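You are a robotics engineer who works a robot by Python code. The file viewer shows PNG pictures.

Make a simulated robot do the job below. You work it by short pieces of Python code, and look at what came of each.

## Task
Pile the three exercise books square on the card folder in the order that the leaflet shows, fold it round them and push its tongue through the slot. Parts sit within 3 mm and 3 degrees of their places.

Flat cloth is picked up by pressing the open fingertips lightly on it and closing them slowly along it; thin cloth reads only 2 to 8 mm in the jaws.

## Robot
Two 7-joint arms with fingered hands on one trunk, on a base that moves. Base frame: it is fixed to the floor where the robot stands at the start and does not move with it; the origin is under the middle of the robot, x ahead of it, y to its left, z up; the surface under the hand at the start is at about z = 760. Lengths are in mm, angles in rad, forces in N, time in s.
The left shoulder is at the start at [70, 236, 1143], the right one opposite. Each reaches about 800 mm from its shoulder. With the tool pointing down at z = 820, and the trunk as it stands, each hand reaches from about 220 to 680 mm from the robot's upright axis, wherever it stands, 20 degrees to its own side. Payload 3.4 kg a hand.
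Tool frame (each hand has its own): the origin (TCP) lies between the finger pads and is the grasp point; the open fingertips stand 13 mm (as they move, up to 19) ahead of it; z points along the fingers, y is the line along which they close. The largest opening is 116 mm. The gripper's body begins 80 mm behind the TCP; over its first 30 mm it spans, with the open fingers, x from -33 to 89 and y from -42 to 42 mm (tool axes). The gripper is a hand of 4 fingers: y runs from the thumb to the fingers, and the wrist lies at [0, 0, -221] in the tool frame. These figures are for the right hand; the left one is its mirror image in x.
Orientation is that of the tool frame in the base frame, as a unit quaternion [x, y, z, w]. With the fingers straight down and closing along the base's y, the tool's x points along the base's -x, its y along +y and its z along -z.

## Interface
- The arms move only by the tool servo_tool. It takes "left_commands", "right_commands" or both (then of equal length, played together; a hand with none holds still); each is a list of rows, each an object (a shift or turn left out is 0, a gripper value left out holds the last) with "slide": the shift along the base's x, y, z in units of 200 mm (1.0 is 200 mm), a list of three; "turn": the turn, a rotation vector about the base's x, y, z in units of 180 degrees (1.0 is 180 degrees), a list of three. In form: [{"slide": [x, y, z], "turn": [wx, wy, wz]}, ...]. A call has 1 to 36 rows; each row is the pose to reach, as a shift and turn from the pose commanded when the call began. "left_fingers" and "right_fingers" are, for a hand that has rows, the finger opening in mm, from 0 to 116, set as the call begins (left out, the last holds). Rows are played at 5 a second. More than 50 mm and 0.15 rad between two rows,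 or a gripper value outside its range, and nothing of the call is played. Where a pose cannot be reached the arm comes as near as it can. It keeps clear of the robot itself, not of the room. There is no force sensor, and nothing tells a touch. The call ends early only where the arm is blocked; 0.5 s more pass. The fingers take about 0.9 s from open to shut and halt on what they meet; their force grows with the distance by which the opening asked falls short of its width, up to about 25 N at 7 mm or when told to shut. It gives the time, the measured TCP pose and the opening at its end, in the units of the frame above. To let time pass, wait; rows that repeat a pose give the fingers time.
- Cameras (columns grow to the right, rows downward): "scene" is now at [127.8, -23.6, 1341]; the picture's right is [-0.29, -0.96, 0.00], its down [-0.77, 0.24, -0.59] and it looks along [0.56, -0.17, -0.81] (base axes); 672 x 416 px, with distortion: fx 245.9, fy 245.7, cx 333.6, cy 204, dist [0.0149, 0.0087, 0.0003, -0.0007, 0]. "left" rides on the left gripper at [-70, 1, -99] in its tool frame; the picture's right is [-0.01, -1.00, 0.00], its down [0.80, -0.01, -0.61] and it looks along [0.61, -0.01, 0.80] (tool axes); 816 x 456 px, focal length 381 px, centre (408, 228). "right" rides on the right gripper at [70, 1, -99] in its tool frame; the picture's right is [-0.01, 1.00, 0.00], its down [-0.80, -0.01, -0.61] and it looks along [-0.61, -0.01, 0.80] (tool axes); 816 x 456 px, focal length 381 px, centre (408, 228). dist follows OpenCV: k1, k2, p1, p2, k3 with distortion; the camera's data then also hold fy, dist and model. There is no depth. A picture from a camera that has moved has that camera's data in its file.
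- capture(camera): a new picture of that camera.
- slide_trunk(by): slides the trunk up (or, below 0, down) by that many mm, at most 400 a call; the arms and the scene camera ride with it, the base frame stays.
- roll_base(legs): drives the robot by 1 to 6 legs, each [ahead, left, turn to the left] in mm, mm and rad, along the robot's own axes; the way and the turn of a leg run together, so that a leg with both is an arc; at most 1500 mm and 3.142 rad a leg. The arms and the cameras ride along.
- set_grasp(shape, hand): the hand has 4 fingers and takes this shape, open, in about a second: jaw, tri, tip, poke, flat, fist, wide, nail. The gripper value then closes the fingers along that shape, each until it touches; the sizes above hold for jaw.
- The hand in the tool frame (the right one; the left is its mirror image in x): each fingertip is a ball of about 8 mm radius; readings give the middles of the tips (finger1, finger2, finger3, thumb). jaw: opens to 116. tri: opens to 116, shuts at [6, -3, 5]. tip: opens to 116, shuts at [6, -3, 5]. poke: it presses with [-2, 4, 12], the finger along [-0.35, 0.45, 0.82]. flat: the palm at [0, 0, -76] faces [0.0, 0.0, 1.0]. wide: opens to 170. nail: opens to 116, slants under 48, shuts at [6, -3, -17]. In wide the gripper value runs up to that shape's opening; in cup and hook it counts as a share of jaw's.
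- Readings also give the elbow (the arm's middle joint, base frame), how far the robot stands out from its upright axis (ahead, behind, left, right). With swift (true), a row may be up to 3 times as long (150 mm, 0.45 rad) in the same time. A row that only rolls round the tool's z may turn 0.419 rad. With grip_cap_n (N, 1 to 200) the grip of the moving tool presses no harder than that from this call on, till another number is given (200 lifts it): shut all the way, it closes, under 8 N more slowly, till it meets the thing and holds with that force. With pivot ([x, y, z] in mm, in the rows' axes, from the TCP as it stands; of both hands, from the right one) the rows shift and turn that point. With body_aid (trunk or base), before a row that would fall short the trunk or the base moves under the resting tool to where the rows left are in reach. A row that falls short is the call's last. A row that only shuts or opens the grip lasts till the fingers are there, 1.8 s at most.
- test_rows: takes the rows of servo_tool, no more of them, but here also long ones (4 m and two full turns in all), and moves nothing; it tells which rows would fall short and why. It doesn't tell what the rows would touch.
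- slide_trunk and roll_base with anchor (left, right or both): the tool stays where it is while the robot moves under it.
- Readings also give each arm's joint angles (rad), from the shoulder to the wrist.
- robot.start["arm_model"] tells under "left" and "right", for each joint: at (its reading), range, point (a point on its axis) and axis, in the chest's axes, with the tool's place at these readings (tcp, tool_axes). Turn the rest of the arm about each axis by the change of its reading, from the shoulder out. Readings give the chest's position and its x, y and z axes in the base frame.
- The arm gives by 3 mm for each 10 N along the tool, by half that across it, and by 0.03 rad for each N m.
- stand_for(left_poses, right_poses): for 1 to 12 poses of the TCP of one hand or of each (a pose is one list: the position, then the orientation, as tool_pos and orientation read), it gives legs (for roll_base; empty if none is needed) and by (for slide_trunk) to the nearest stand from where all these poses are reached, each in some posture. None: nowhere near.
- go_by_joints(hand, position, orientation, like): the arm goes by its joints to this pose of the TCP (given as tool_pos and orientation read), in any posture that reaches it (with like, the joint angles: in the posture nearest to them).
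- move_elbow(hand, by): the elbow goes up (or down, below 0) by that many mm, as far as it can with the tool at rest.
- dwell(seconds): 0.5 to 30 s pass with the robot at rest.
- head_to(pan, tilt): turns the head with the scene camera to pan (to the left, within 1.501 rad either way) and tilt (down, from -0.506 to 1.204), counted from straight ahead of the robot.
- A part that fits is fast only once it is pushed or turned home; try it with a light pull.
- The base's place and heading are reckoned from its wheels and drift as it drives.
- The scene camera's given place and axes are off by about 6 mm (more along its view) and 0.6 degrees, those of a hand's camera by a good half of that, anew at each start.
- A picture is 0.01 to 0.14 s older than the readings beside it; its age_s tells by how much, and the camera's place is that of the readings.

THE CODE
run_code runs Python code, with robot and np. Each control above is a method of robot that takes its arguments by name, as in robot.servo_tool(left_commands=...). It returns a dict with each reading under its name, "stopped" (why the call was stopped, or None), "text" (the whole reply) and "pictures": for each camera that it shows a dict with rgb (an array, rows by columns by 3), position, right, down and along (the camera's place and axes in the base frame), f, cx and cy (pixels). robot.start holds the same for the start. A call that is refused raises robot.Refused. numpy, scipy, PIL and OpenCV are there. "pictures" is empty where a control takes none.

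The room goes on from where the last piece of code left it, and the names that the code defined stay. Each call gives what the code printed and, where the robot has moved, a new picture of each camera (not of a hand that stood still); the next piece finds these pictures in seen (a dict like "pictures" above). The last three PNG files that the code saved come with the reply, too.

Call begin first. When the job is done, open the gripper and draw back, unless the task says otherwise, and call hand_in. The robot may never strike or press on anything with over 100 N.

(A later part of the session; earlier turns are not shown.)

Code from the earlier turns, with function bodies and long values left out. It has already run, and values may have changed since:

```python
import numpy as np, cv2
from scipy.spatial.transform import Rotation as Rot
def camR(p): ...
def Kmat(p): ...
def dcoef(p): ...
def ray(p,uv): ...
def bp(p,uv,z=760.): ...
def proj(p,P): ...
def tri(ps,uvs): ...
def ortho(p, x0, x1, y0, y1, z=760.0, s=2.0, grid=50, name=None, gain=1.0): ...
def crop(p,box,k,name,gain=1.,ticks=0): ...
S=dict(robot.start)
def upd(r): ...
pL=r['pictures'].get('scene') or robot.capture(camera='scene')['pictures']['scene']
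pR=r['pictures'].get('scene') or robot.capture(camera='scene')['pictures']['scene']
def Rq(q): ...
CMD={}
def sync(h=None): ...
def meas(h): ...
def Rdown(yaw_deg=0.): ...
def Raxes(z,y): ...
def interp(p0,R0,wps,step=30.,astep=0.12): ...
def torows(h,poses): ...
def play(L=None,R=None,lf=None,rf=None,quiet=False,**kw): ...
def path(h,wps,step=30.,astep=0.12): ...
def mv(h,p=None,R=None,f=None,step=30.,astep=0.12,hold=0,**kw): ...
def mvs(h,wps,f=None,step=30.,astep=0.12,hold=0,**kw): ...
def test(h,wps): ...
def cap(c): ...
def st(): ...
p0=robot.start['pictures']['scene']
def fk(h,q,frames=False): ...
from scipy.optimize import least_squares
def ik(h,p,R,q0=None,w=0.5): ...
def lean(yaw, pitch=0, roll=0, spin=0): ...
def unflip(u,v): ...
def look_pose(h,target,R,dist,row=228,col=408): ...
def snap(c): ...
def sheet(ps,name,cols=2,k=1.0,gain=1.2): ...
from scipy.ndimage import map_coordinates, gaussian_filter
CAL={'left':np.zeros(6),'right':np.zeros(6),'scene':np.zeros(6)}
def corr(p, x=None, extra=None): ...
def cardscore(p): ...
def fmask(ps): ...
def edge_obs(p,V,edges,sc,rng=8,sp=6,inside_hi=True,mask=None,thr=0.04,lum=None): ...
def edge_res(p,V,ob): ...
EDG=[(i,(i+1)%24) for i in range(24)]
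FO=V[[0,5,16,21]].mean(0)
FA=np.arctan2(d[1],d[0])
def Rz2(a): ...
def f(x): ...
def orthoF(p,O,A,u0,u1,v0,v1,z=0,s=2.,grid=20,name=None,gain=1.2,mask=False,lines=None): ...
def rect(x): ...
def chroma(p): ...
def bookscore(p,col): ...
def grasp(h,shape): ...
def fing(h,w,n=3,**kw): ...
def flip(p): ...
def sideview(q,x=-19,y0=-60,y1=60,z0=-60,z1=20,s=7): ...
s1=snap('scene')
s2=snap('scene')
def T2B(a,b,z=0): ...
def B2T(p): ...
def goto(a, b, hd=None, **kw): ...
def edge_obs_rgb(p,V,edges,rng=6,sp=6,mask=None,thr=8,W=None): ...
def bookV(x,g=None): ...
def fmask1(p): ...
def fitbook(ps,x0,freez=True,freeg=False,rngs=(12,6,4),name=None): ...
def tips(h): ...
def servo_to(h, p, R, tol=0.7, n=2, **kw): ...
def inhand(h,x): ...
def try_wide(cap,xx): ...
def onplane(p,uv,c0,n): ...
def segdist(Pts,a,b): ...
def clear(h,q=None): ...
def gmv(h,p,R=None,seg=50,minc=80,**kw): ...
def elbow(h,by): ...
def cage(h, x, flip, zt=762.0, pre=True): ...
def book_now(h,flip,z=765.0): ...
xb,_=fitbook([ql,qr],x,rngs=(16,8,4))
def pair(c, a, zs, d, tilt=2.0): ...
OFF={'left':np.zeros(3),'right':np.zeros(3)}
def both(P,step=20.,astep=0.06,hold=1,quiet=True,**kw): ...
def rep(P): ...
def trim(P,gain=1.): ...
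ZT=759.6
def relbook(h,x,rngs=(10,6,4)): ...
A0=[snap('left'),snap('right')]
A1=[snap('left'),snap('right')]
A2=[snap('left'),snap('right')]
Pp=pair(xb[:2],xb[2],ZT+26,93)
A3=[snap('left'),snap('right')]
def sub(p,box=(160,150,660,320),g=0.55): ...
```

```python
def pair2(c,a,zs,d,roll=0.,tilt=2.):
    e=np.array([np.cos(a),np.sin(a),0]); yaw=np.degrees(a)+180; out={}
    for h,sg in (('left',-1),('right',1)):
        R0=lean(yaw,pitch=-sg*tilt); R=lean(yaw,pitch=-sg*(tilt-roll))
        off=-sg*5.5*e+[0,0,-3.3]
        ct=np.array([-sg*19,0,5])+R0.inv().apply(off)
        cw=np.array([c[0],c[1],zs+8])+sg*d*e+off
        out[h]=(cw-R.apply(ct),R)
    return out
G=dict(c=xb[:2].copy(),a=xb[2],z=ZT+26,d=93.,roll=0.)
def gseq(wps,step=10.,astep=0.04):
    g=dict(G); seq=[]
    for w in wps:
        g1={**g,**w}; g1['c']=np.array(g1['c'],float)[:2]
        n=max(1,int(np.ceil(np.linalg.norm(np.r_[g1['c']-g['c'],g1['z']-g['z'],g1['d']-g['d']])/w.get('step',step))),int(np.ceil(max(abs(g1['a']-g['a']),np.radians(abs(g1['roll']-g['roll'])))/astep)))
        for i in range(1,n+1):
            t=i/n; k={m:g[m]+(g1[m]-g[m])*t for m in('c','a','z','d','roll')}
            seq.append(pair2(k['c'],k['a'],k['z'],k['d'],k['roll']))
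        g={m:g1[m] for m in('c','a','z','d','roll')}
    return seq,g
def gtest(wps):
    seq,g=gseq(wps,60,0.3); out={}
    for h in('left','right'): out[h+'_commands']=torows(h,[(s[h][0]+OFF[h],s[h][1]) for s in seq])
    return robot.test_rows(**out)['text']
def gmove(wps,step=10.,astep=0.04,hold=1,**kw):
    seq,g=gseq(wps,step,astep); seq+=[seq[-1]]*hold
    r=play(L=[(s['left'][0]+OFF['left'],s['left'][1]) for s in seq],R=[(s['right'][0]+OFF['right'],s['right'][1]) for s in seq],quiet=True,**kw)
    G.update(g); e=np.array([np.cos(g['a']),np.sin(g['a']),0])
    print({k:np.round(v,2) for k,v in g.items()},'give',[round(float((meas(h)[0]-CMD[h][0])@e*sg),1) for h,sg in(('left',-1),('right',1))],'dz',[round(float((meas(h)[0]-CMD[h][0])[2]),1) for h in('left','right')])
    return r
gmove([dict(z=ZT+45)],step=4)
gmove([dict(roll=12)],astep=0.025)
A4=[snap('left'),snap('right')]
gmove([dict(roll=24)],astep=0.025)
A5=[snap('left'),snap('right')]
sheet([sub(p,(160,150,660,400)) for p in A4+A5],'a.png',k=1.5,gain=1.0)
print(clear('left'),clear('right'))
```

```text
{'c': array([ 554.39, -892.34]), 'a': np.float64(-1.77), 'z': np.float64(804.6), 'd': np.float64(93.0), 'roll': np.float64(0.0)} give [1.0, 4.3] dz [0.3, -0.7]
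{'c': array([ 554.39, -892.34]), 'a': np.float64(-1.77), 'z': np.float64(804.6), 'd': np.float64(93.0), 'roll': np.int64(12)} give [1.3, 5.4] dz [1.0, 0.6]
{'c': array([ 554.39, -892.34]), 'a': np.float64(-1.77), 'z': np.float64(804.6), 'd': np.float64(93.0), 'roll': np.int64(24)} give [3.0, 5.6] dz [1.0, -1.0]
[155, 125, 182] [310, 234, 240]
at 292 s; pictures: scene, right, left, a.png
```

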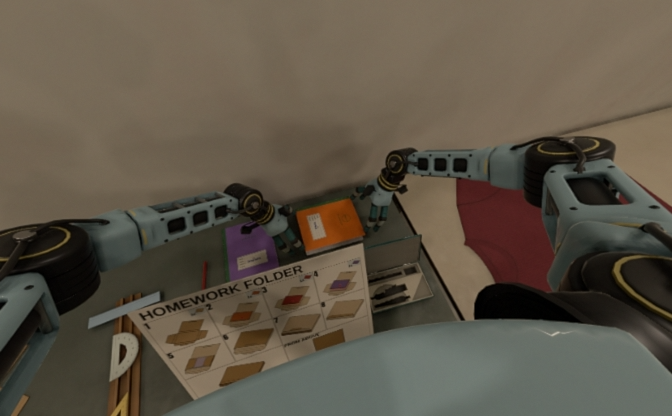

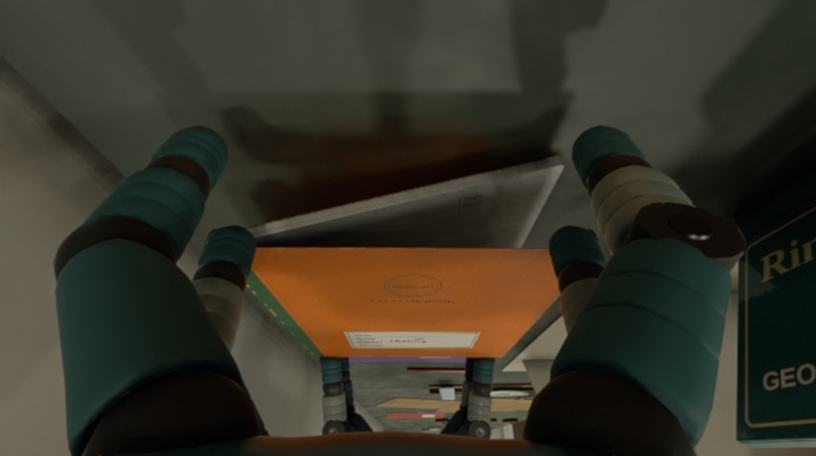

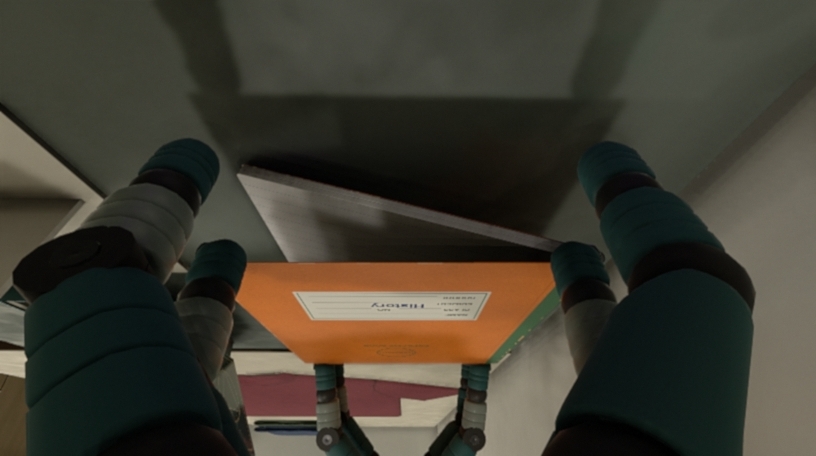

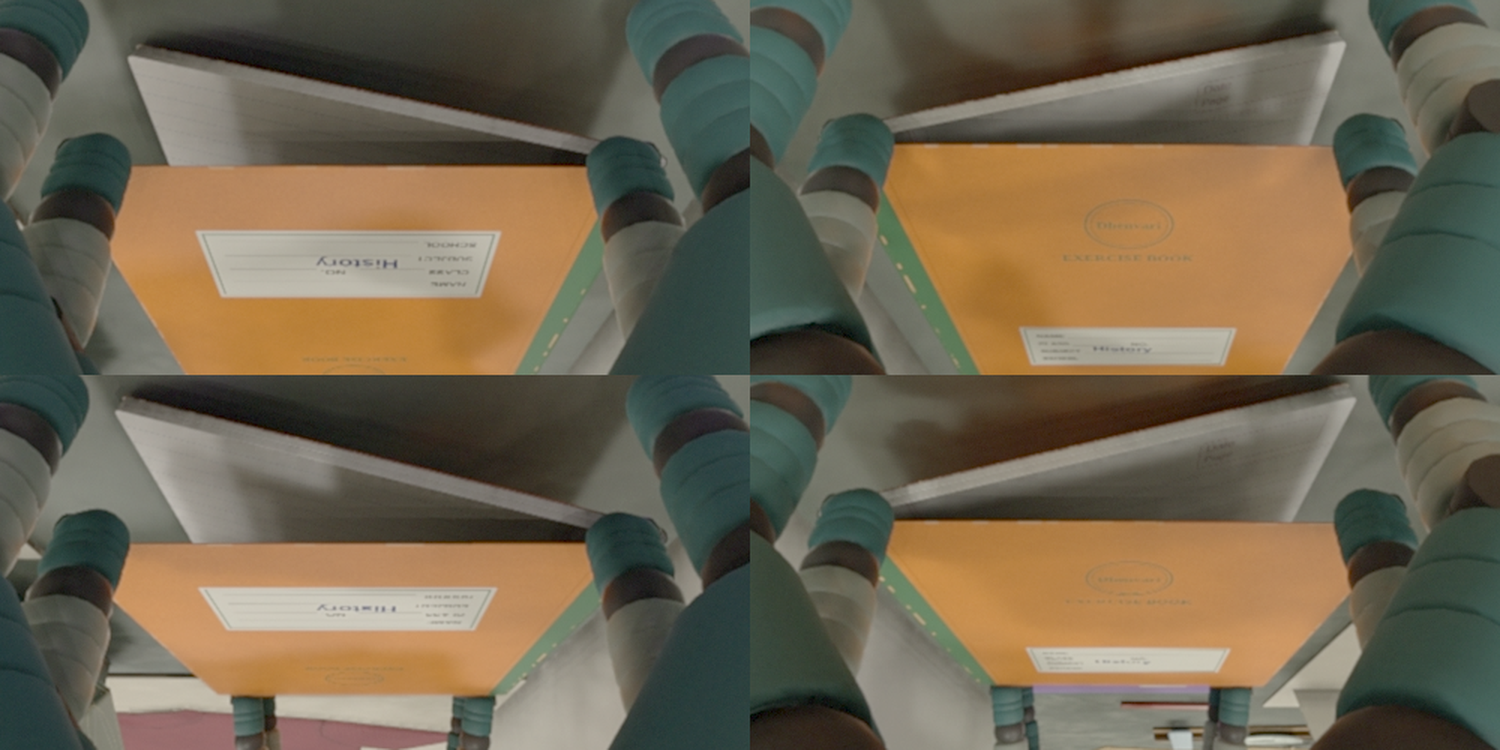

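```python
print(gtest([dict(z=ZT+170,d=93.5),dict(z=ZT+300)]))
gmove([dict(z=ZT+110,d=93.5)],step=8)
A6=[snap('left'),snap('right')]
gmove([dict(z=ZT+160)],step=4,hold=3)
A7=[snap('left'),snap('right')]
sheet([sub(p,(160,0,660,400)) for p in A6+A7],'a.png',k=1.3,gain=1.0)
```

```text
every row is in reach
left fingertips at the last pose, as now bent (base frame): [[519.0, -753.0, 1051.0], [511.0, -787.0, 1066.0], [631.0, -811.0, 1066.0], [638.0, -777.0, 1051.0]]
right fingertips at the last pose, as now bent (base frame): [[470.0, -1007.0, 1051.0], [477.0, -972.0, 1066.0], [596.0, -996.0, 1065.0], [589.0, -1031.0, 1052.0]]
{'c': array([ 554.39, -892.34]), 'a': np.float64(-1.77), 'z': np.float64(869.6), 'd': np.float64(93.5), 'roll': np.int64(24)} give [2.0, 3.8] dz [0.3, -1.0]
{'c': array([ 554.39, -892.34]), 'a': np.float64(-1.77), 'z': np.float64(919.6), 'd': np.float64(93.5), 'roll': np.int64(24)} give [2.3, 5.8] dz [0.6, 0.4]
at 298 s; pictures: scene, right, left, a.png
```

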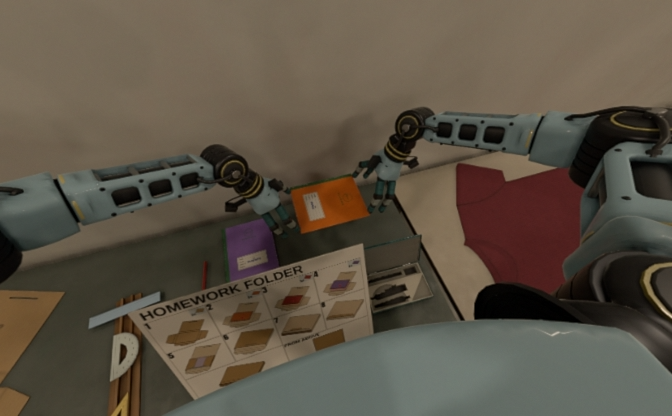

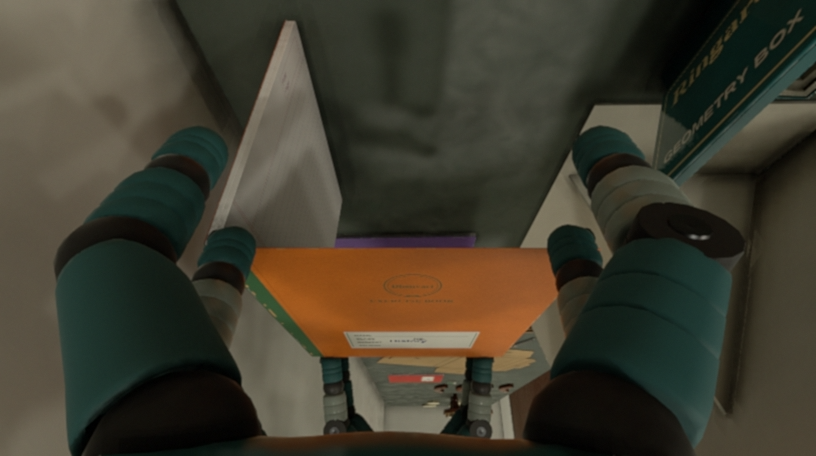

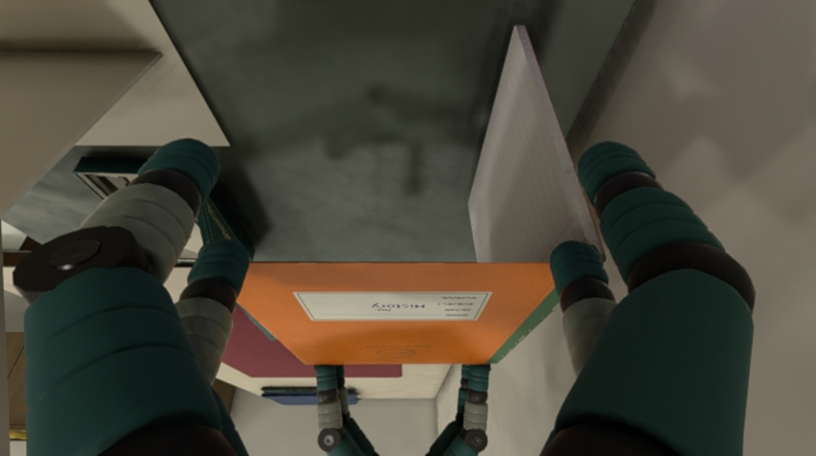

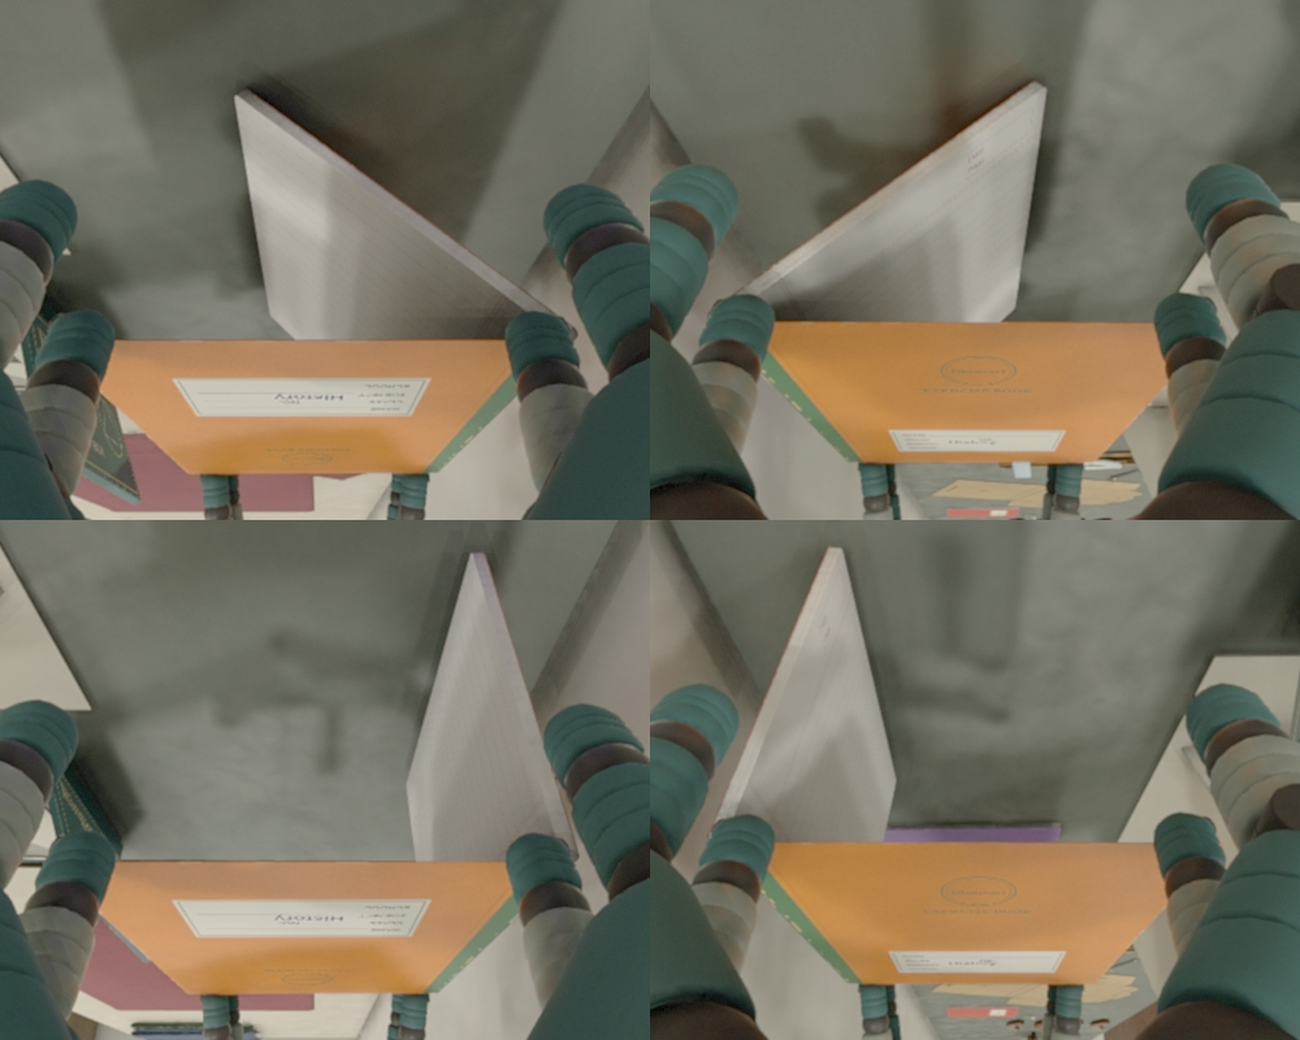

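```python
def edgerow(p,rows=(225,290)):
    # rows of the cover's near edge at two columns
    a=gaussian_filter(p['rgb'].astype(float),(0.6,3,0))+3; c=a/a.sum(2,keepdims=True); s=np.abs(c[...,0]-c[...,1])+np.abs(c[...,2]-c[...,1]); out=[]
    for col in (290,400,510):
        pr=s[rows[0]:rows[1],col]; g=np.gradient(pr); k=np.argmax(g); lo=max(k-2,0); w=np.clip(g[lo:k+3],0,None); out.append(round(rows[0]+(np.arange(lo,lo+len(w))*w).sum()/w.sum(),1))
    return out
def hold_check():
    print('edge rows',edgerow(snap('left')),edgerow(snap('right')),'TCP gap',np.linalg.norm(meas('left')[0]-meas('right')[0]).round(1),'t',S['time'])
def ride(fn,**kw):
    # trunk or base move with the arms riding: carry the bookkeeping along
    b0=np.array(S['robot x, y, heading']); m0={h:meas(h)[0] for h in CMD}
    r=upd(fn(**kw)); b1=np.array(S['robot x, y, heading'])
    dth=b1[2]-b0[2]; M=Rz2(dth); mid0=(m0['left']+m0['right'])/2; mid1=(meas('left')[0]+meas('right')[0])/2
    if 'by' in kw: dth=0; M=np.eye(3); t=np.array([0,0,(mid1-mid0)[2]])
    else: t=np.r_[b1[:2],0]-M@np.r_[b0[:2],0]
    for h in CMD: CMD[h]=(M@CMD[h][0]+t,Rot.from_matrix(M)*CMD[h][1]); OFF[h]=M@OFF[h]
    G['c']=(M@np.r_[G['c'],0]+t)[:2]; G['a']+=dth; G['z']+=t[2]
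    if r['stopped']: print('STOPPED',r['stopped'])
    print('base',b1,B2T([*b1[:2],0]),'chest',S['chest position'][2],'meas-cmd',[np.round(meas(h)[0]-CMD[h][0],1) for h in('left','right')])
    return r
hold_check()
upd(robot.dwell(seconds=8)); hold_check()
ride(robot.slide_trunk,by=8); hold_check()
gmove([dict(z=G['z']+2)]); hold_check()
ride(robot.roll_base,legs=[[-15,10,0]]); hold_check()
gmove([dict(z=G['z']+2)]); hold_check()
```

```text
edge rows [np.float64(260.8), np.float64(261.2), np.float64(261.2)] [np.float64(246.8), np.float64(248.2), np.float64(246.2)] TCP gap 234.7 t 297.1
edge rows [np.float64(260.9), np.float64(261.2), np.float64(261.4)] [np.float64(247.1), np.float64(248.4), np.float64(246.5)] TCP gap 235.0 t 306.7
base [ 103.4   -682.2     -0.188] [ 223.713 -652.718    0.   ] chest 1281.1 meas-cmd [array([2.4, 2. , 1.3]), array([ 2.6, -3.5, -0.1])]
edge rows [np.float64(257.2), np.float64(258.5), np.float64(261.8)] [np.float64(246.9), np.float64(248.6), np.float64(247.0)] TCP gap 232.0 t 307.6
{'c': array([ 554.39, -892.34]), 'a': np.float64(-1.77), 'z': np.float64(928.55), 'd': np.float64(93.5), 'roll': np.int64(24)} give [1.4, 3.2] dz [1.0, 1.1]
edge rows [np.float64(255.7), np.float64(257.7), np.float64(261.8)] [np.float64(247.1), np.float64(249.1), np.float64(247.1)] TCP gap 231.1 t 308.3
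base [  91.6   -669.2     -0.186] [ 209.778 -642.038    0.   ] chest 1280.2 meas-cmd [array([ 1.5, -1. ,  1.7]), array([ 1.3, -6.9,  0.8])]
edge rows [np.float64(258.5), np.float64(258.8), np.float64(261.2)] [np.float64(247.0), np.float64(248.3), np.float64(248.2)] TCP gap 232.4 t 310.0
{'c': array([ 543.01, -878.34]), 'a': np.float64(-1.76), 'z': np.float64(930.55), 'd': np.float64(93.5), 'roll': np.int64(24)} give [-0.1, 7.4] dz [0.9, -0.9]
edge rows [np.float64(257.8), np.float64(258.8), np.float64(261.8)] [np.float64(247.0), np.float64(248.4), np.float64(248.0)] TCP gap 233.8 t 311.2
at 312 s; pictures: scene, right, left
```

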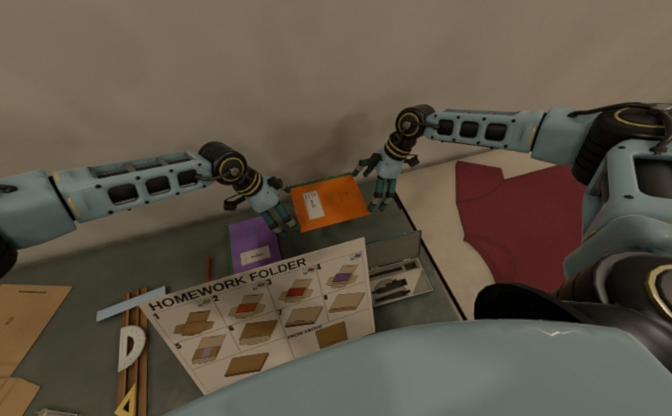

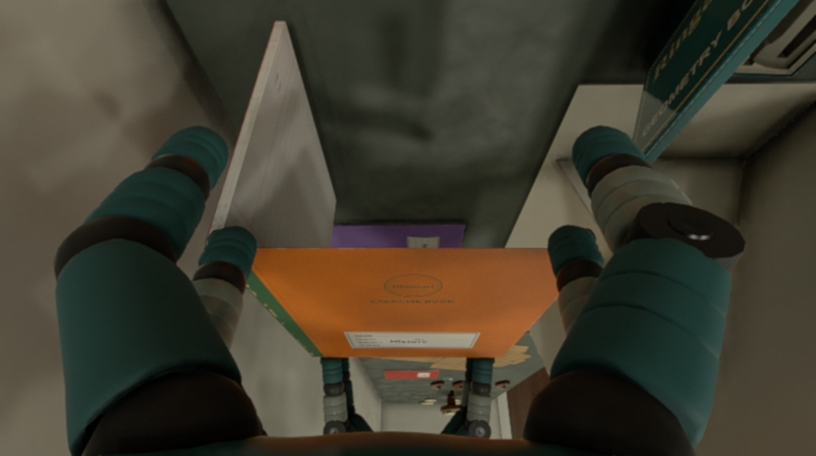

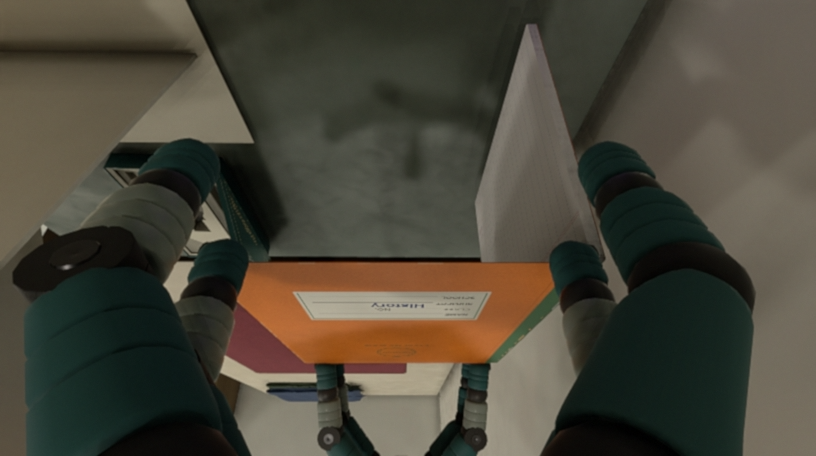

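```python
ride(robot.slide_trunk,by=135); hold_check()
wp=[dict(z=1140,c=T2B(690,-720)),dict(z=1205,c=T2B(690,-660))]
t=gtest(wp); print(t)
if 'every row' in t:
    gmove(wp,step=10); hold_check(); st()
```

```text
base [  91.6   -669.2     -0.186] [ 209.778 -642.038    0.   ] chest 1416.0 meas-cmd [array([2.5, 0.1, 1.3]), array([-0.2, -5.3, -1.3])]
edge rows [np.float64(232.1), np.float64(245.8), np.float64(261.9)] [np.float64(247.7), np.float64(247.5), np.float64(247.9)] TCP gap 232.4 t 313.9
every row is in reach
left fingertips at the last pose, as now bent (base frame): [[525.0, -635.0, 1198.0], [518.0, -670.0, 1212.0], [638.0, -694.0, 1212.0], [645.0, -659.0, 1198.0]]
right fingertips at the last pose, as now bent (base frame): [[476.0, -889.0, 1196.0], [483.0, -855.0, 1211.0], [602.0, -878.0, 1211.0], [596.0, -913.0, 1197.0]]
{'c': array([ 560.87, -772.74]), 'a': np.float64(-1.76), 'z': np.int64(1205), 'd': np.float64(93.5), 'roll': np.int64(24)} give [1.7, 5.6] dz [1.7, -0.6]
edge rows [np.float64(260.8), np.float64(260.5), np.float64(261.8)] [np.float64(247.8), np.float64(248.1), np.float64(248.2)] TCP gap 233.9 t 318.1
left_tool_pos [583.9, -658.3, 1209.3]
left_orientation [-0.623, 0.759, -0.12, -0.147]
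left_gripper_width 105.0
left_joint angles [1.716, 0.799, -1.78, 1.765, -1.248, 1.143, 0.873]
left_elbow [444.6, -314.0, 1451.8]
right_tool_pos [537.6, -887.6, 1207.3]
right_orientation [-0.622, 0.76, 0.12, 0.148]
right_gripper_width 105.3
right_joint angles [1.581, 0.904, -1.618, 1.801, -1.332, 1.232, 0.866]
right_elbow [268.6, -1145.0, 1426.1]
robot x, y, heading [91.6, -669.2, -0.186]
chest position [96.0, -671.4, 1425.5]
trunk travel left (down, up) [-922.0, 18.0]
stands out [551.0, 263.0, 482.0, 499.0]
time 318.1
at 318 s; pictures: scene, right, left
```

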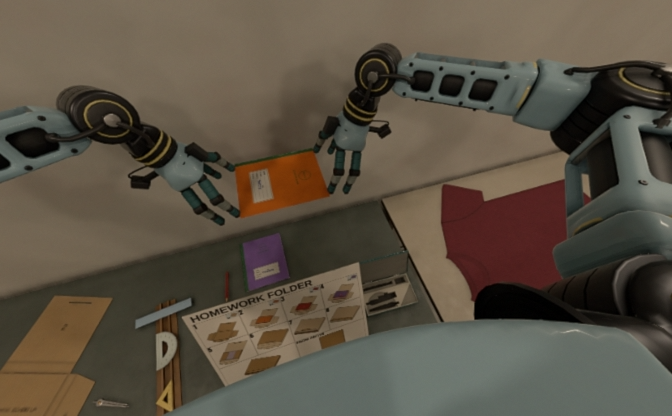

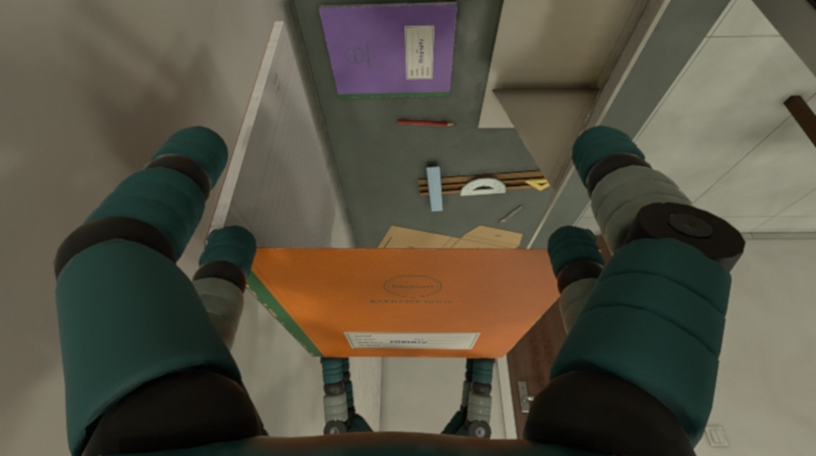

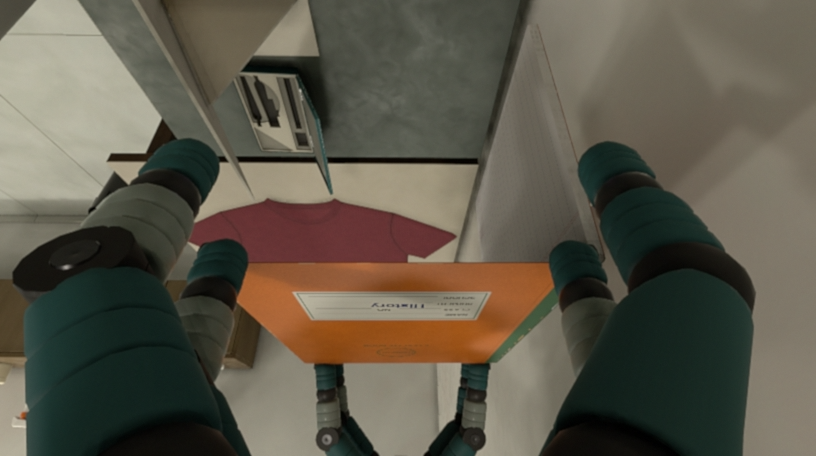

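```python
ride(robot.roll_base,legs=[[-180,0,0]]); hold_check()
upd(robot.head_to(pan=0.0,tilt=1.0))
ride(robot.roll_base,legs=[[0,480,0]]); hold_check()
```

```text
base [ -86.    -638.7     -0.186] [  29.587 -643.784    0.   ] chest 1424.9 meas-cmd [array([ 4.7,  0.6, -0.7]), array([ 0.6, -6.1, -0.3])]
edge rows [np.float64(262.7), np.float64(260.7), np.float64(261.9)] [np.float64(247.1), np.float64(248.1), np.float64(235.3)] TCP gap 234.0 t 320.5
base [   8.    -170.6     -0.195] [  38.375 -166.42     0.   ] chest 1425.9 meas-cmd [array([-0.2,  2.8, -0.1]), array([-3.4, -4.3, -0.5])]
edge rows [np.float64(258.6), np.float64(263.1), np.float64(262.0)] [np.float64(246.9), np.float64(247.0), np.float64(245.8)] TCP gap 234.2 t 330.9
at 331 s; pictures: scene, right, left
```

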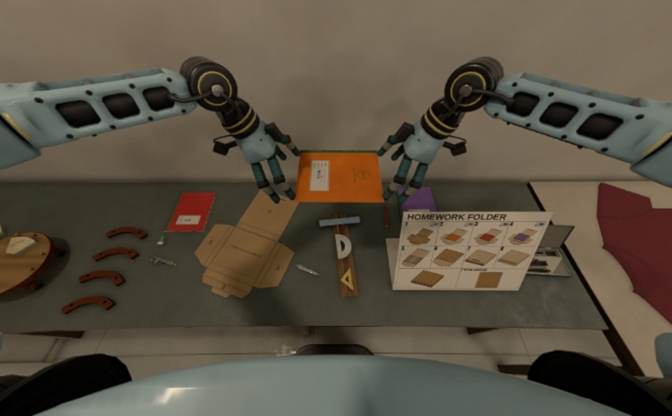

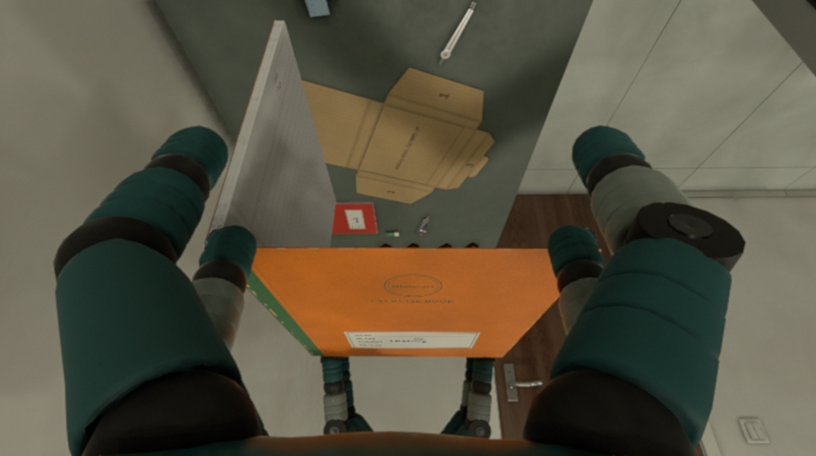

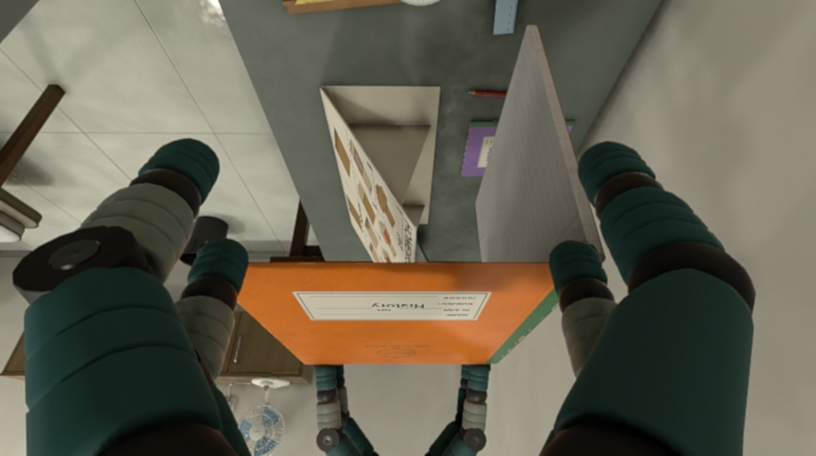

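```python
ride(robot.roll_base,legs=[[0,500,0]]); hold_check()
ride(robot.slide_trunk,by=-215); 
ride(robot.roll_base,legs=[[0,0,float(FA-S['robot x, y, heading'][2])]]); hold_check()
def F2B(u,v,z=0): return FO+Rz2(FA)@np.array([u,v,z],float)
def B2F(p): return Rz2(FA).T@(np.array(p,float)-FO)
print('base in F',B2F([*S['robot x, y, heading'][:2],0]),'book in F',B2F([*G['c'],G['z']]),np.degrees(G['a']-FA))
```

```text
base [107.2   330.2    -0.215] [ 46.432 344.046   0.   ] chest 1426.1 meas-cmd [array([ 2.3, -2.1,  0.6]), array([-1. , -6.2,  1. ])]
edge rows [np.float64(262.1), np.float64(261.0), np.float64(261.3)] [np.float64(247.2), np.float64(247.1), np.float64(248.8)] TCP gap 231.3 t 334.6
base [107.2   330.2    -0.217] [ 46.432 344.046   0.   ] chest 1211.9 meas-cmd [array([ 3.3, -1.9,  1.8]), array([-1.3, -8.6, -0.3])]
base [107.8   332.4    -0.546] [ 46.629 346.318   0.   ] chest 1212.9 meas-cmd [array([ 1.4, -8.5,  1.4]), array([ -4.8, -10.8,  -0.2])]
edge rows [np.float64(262.1), np.float64(261.3), np.float64(261.2)] [np.float64(246.9), np.float64(240.0), np.float64(247.5)] TCP gap 231.8 t 342.1
base in F [-493.627   -1.24  -760.968] book in F [-13.237 -13.918 229.082] -90.1487183150108
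at 342 s; pictures: scene, right, left
```

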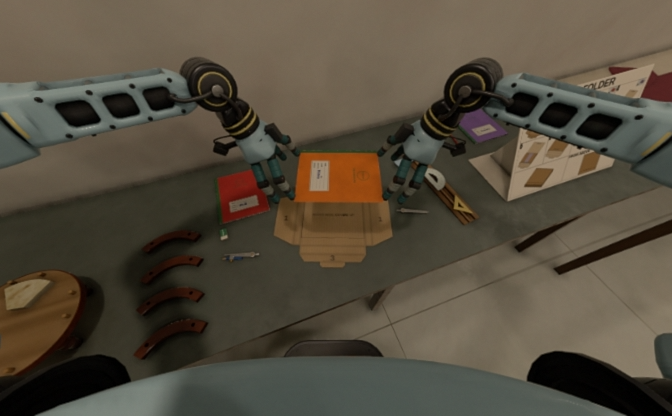

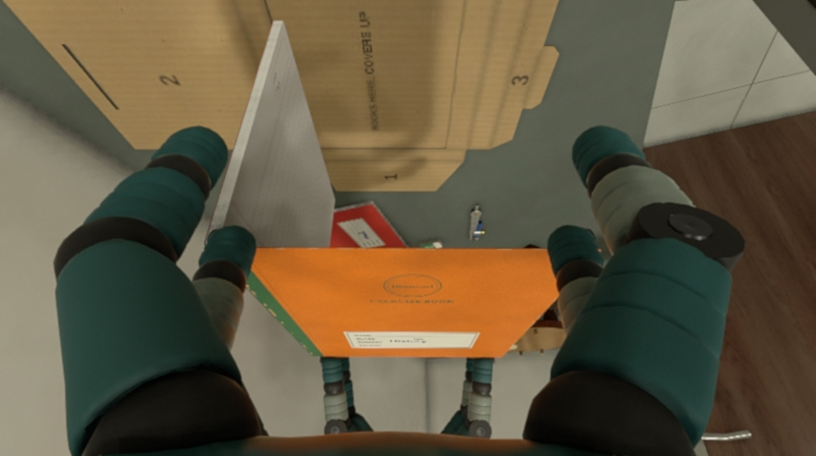

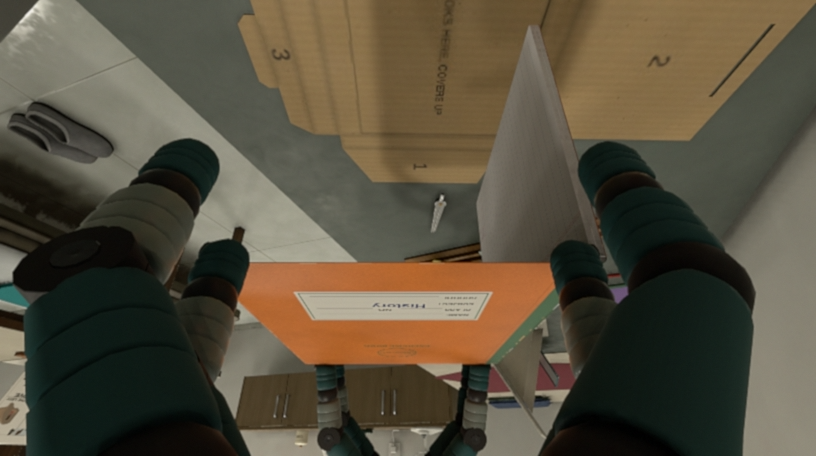

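```python
half=[(88.6,94.2),(88.6,114.7),(72.8,174.8),(-58.6,174.8),(-88.6,114.7),(-88.6,94.2),(-115.5,94.2),(-137.65,78.2),(-137.65,34.5),(-146.9,34.4),(-153.8,27.4)]
VM=np.array(half+[(u,-v) for u,v in half[::-1]]+[(289.7,-94.3),(289.7,94.3)]); VM=np.c_[VM,np.zeros(24)]
def folderV(x): return VM@Rz2(x[2]).T+[x[0],x[1],x[3]]
def fitfolder(ps,x0,edges=EDG,rngs=(20,10,5),freez=False,quiet=False):
    x=np.array(x0,float); sc=[gaussian_filter(cardscore(p),0.7) for p in ps]; ms=[fmask1(p) for p in ps]
    for rng in rngs:
        ob=[edge_obs(p,folderV(x),edges,s_,rng=rng if p['cam']!='scene' else max(3,rng//2),mask=m,lum=p['rgb'][...,0].astype(float),sp=5) for p,s_,m in zip(ps,sc,ms)]
        f=lambda y:np.r_[np.concatenate([edge_res(p,folderV(y),o) for p,o in zip(ps,ob)]),(y[3]-x0[3])*(0.01 if freez else 100)]
        x=least_squares(f,x,loss='cauchy',f_scale=0.5 if rng<8 else 2,x_scale=[1,1,.01,1]).x
    if not quiet: print('folder',x[:2],round(np.degrees(x[2]),2),round(x[3],2),[round(float(np.median(np.abs(edge_res(p,folderV(x),o)))),2) for p,o in zip(ps,ob)],[len(o) for o in ob])
    return x
FO0,FA0=FO.copy(),FA
sv=[dict(p,cam='scene') for p in (p0,pL,pR,s2,s1)]
Vw=folderV([FO[0],FO[1],FA,FO[2]])
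for rng in (7,4,3):
    ob=[edge_obs(corr(p),Vw,EDG,gaussian_filter(cardscore(p),0.7),rng=rng,sp=3,lum=p['rgb'][...,0].astype(float)) for p in sv]
    f=lambda y:np.r_[np.concatenate([edge_res(corr(p,y),Vw,o) for p,o in zip(sv,ob)]),y[:3]/6,y[3:]/0.01]
    CAL['scene']=least_squares(f,CAL['scene'],loss='soft_l1',f_scale=.4,x_scale=[1,1,1,.003,.003,.003]).x
print(CAL['scene'],[round(float(np.median(np.abs(edge_res(corr(p),Vw,o)))),2) for p,o in zip(sv,ob)])
ql,qr,qs=corr(snap('left')),corr(snap('right')),corr(snap('scene'))
x0=[FO[0],FO[1],FA,FO[2]]
a=orthoF(ql,FO,FA,-180,310,-200,200,s=1.4,lines=[np.r_[VM[:,:2],VM[:1,:2]]]); b=orthoF(qr,FO,FA,-180,310,-200,200,s=1.4,lines=[np.r_[VM[:,:2],VM[:1,:2]]]); c=orthoF(qs,FO,FA,-180,310,-200,200,s=1.4,lines=[np.r_[VM[:,:2],VM[:1,:2]]])
sheet([{'rgb':i} for i in (a,b,c)],'a.png',cols=3,gain=1.)
```

```text
[ 7.392  5.785 -4.719  0.024 -0.003  0.011] [0.21, 0.35, 0.21, 0.18, 0.37]
at 342 s; pictures: a.png
```

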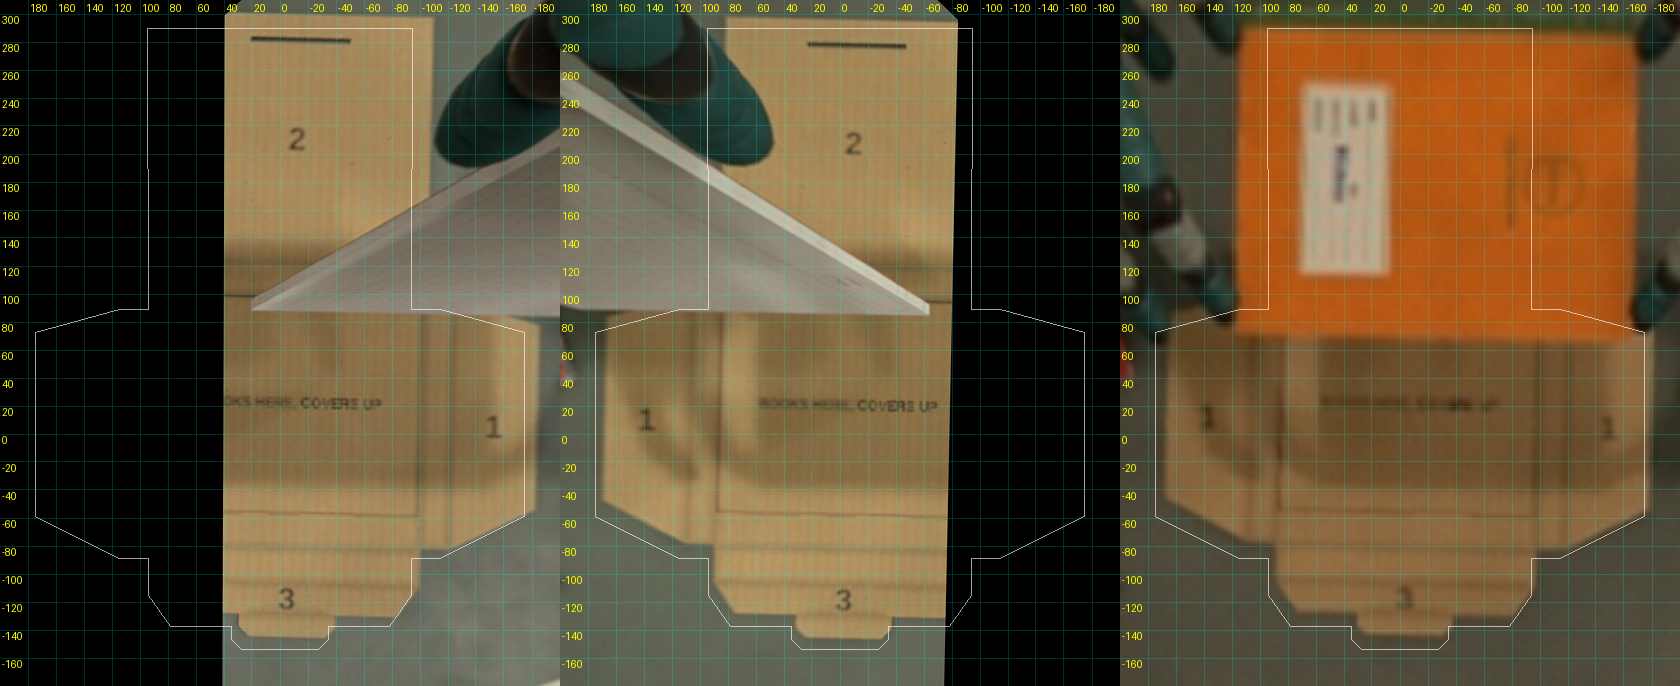

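```python
c_=F2B(8.5,-8); EF=[(i,i+1) for i in range(2,19)]
xf=fitfolder([ql,qr],[c_[0],c_[1],FA-0.022,761],edges=EF+[(22,23)],rngs=(10,6,4))
for q in (ql,qr,qs): fitfolder([q],xf,edges=EF,rngs=(8,4),freez=q['cam']!='scene')
FO=np.array([xf[0],xf[1],761.]); FA=xf[2]
def cover_fit(ps=None):
    ps=ps or [corr(snap('left')),corr(snap('right'))]
    return [fitbook([q],[*G['c'],G['a'],G['z']+5],rngs=(14,8,4))[0] for q in ps]
def cover_from_hands():
    mid=(meas('left')[0]+meas('right')[0])/2; cm=(CMD['left'][0]-OFF['left']+CMD['right'][0]-OFF['right'])/2
    return mid-cm
dG=cover_from_hands(); print('dG',dG,B2F(np.r_[G['c'],G['z']]+dG))
# fold the bookkeeping offset into G
def regG(d):
    G['c']=G['c']+d[:2]; G['z']+=d[2]
    for h in CMD: CMD[h]=(CMD[h][0]+d,CMD[h][1])
regG(np.r_[dG[:2],0])
wp=[dict(c=F2B(-165,0),a=FA-np.pi/2,z=945),dict(z=916)]
t=gtest(wp+[dict(c=F2B(11,0),z=800),dict(roll=0),dict(z=762)]); print(t)
if 'every row' in t:
    gmove(wp,step=7,hold=3); hold_check()
```

```text
folder [532.452  65.658] -32.55 761.0 [0.89, 0.38] [94, 97]
folder [532.83   64.281] -32.92 761.36 [0.06] [59]
folder [533.197  67.789] -32.72 759.83 [0.03] [60]
folder [534.586  65.809] -33.14 761.0 [0.25] [25]
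dG [-2.489 -7.093  0.404] [-19.202 -14.342 229.454]
every row is in reach
left fingertips at the last pose, as now bent (base frame): [[562.0, 204.0, 773.0], [541.0, 172.0, 771.0], [643.0, 105.0, 771.0], [664.0, 137.0, 772.0]]
right fingertips at the last pose, as now bent (base frame): [[419.0, -16.0, 771.0], [440.0, 16.0, 769.0], [542.0, -51.0, 770.0], [521.0, -82.0, 772.0]]
{'c': array([393.37, 154.43]), 'a': np.float64(-2.14), 'z': np.int64(916), 'd': np.float64(93.5), 'roll': np.int64(24)} give [1.8, 3.6] dz [2.9, -0.3]
edge rows [np.float64(262.9), np.float64(263.0), np.float64(262.0)] [np.float64(246.9), np.float64(247.0), np.float64(247.3)] TCP gap 232.0 t 348.3
at 348 s; pictures: scene, right, left
```

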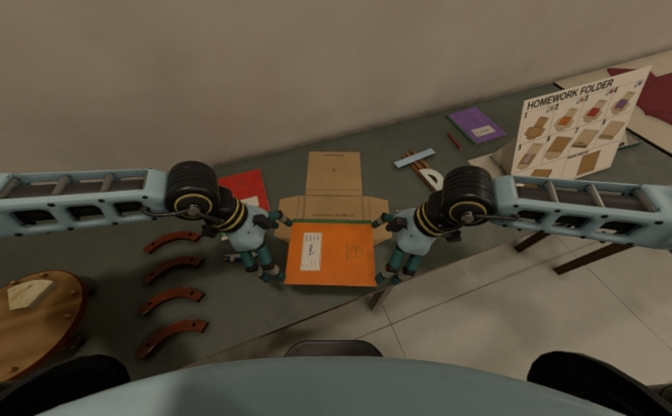

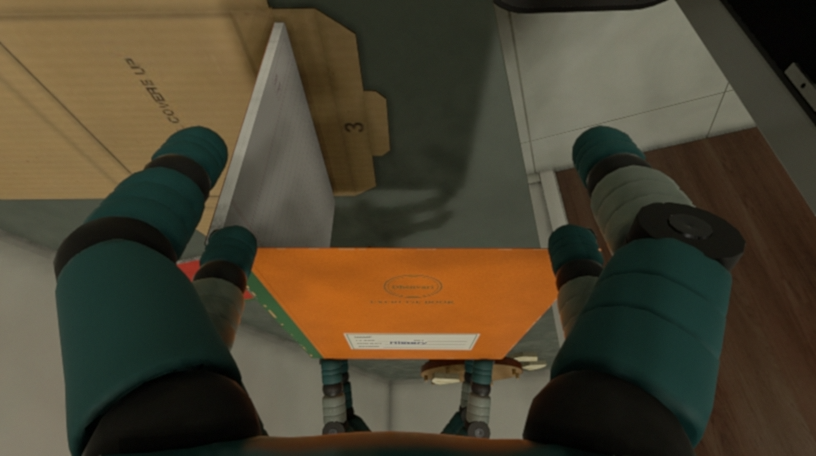

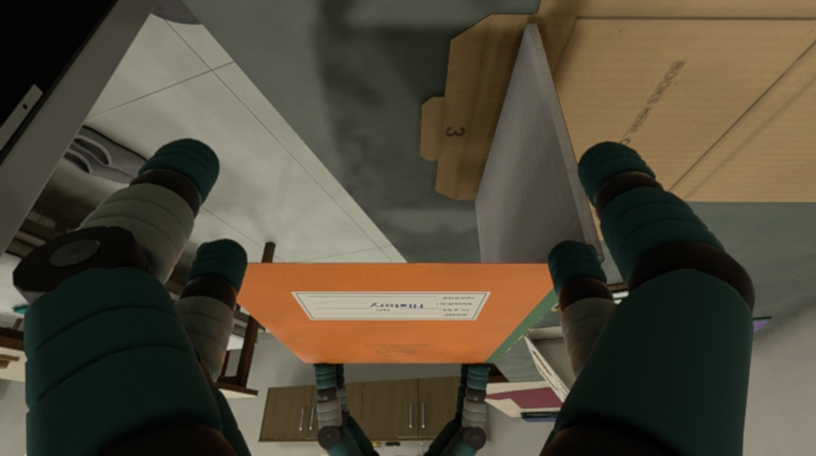

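```python
ql,qr=corr(snap('left')),corr(snap('right'))
crop(ql,(440,0,600,230),4,'a.png',1.6,ticks=20); crop(qr,(220,0,380,230),4,'b.png',1.6,ticks=20)
for a,b in [((526,24),(334,205)),((476,200),(283,22))]:
    X,e=tri([ql,qr],[a,b]); print(B2F(X),e)
for x in cover_fit([ql,qr]): print(B2F([x[0],x[1],x[3]]))
```

```text
[-94.214  94.288  11.777] [array([1.5, 0.3]), array([ 0.9, -0.2])]
[-95.197 -87.798   4.947] [array([-0.4, -0.1]), array([-0.6,  0.1])]
book [390.56  153.523] -122.98 919.82  [0.34] [177]
book [389.832 154.591] -124.64 921.53  [0.38] [139]
[-166.878   -2.278  158.823]
[-168.066   -1.769  160.53 ]
at 348 s; pictures: a.png, b.png
```

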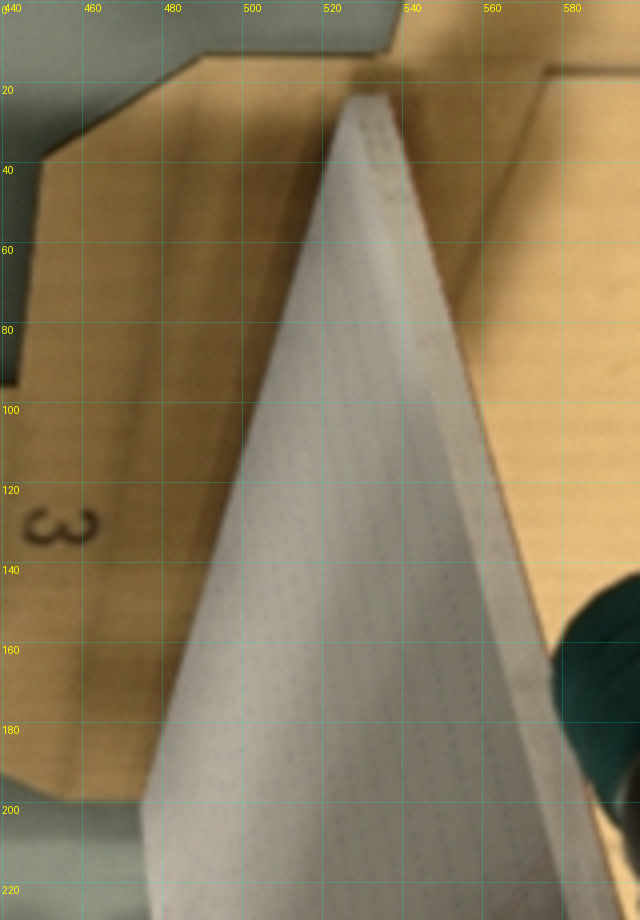

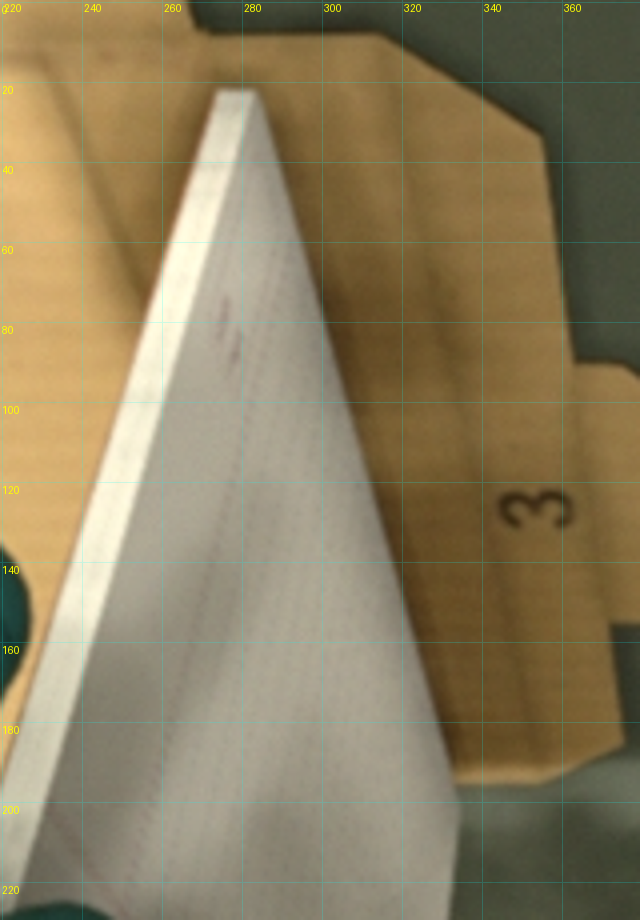

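```python
OFF['left']=OFF['left']+[0,0,-2.0]
def arcpt(al,zf=761.8,uf=10.,v=0.):
    al=np.radians(al); return dict(c=F2B(uf-151+151*np.sin(al),v),z=zf-5.3+151*np.cos(al)+5.3*np.sin(al))
gmove([dict(c=F2B(-163,0),z=911),dict(c=F2B(-141,0),z=908.3)]+[arcpt(a) for a in (5,10,15,20)],step=4)
A1=[snap('left'),snap('right')]; hold_check()
sheet([sub(p,(160,0,660,400)) for p in A1],'a.png',k=1.3,gain=1.0)
```

```text
{'c': array([457.13, 113.73]), 'a': np.float64(-2.14), 'z': np.float64(900.21), 'd': np.float64(93.5), 'roll': np.int64(24)} give [2.2, 4.0] dz [1.5, -0.3]
edge rows [np.float64(262.2), np.float64(261.4), np.float64(261.3)] [np.float64(246.9), np.float64(246.6), np.float64(247.4)] TCP gap 232.7 t 353.8
at 354 s; pictures: scene, right, left, a.png
```

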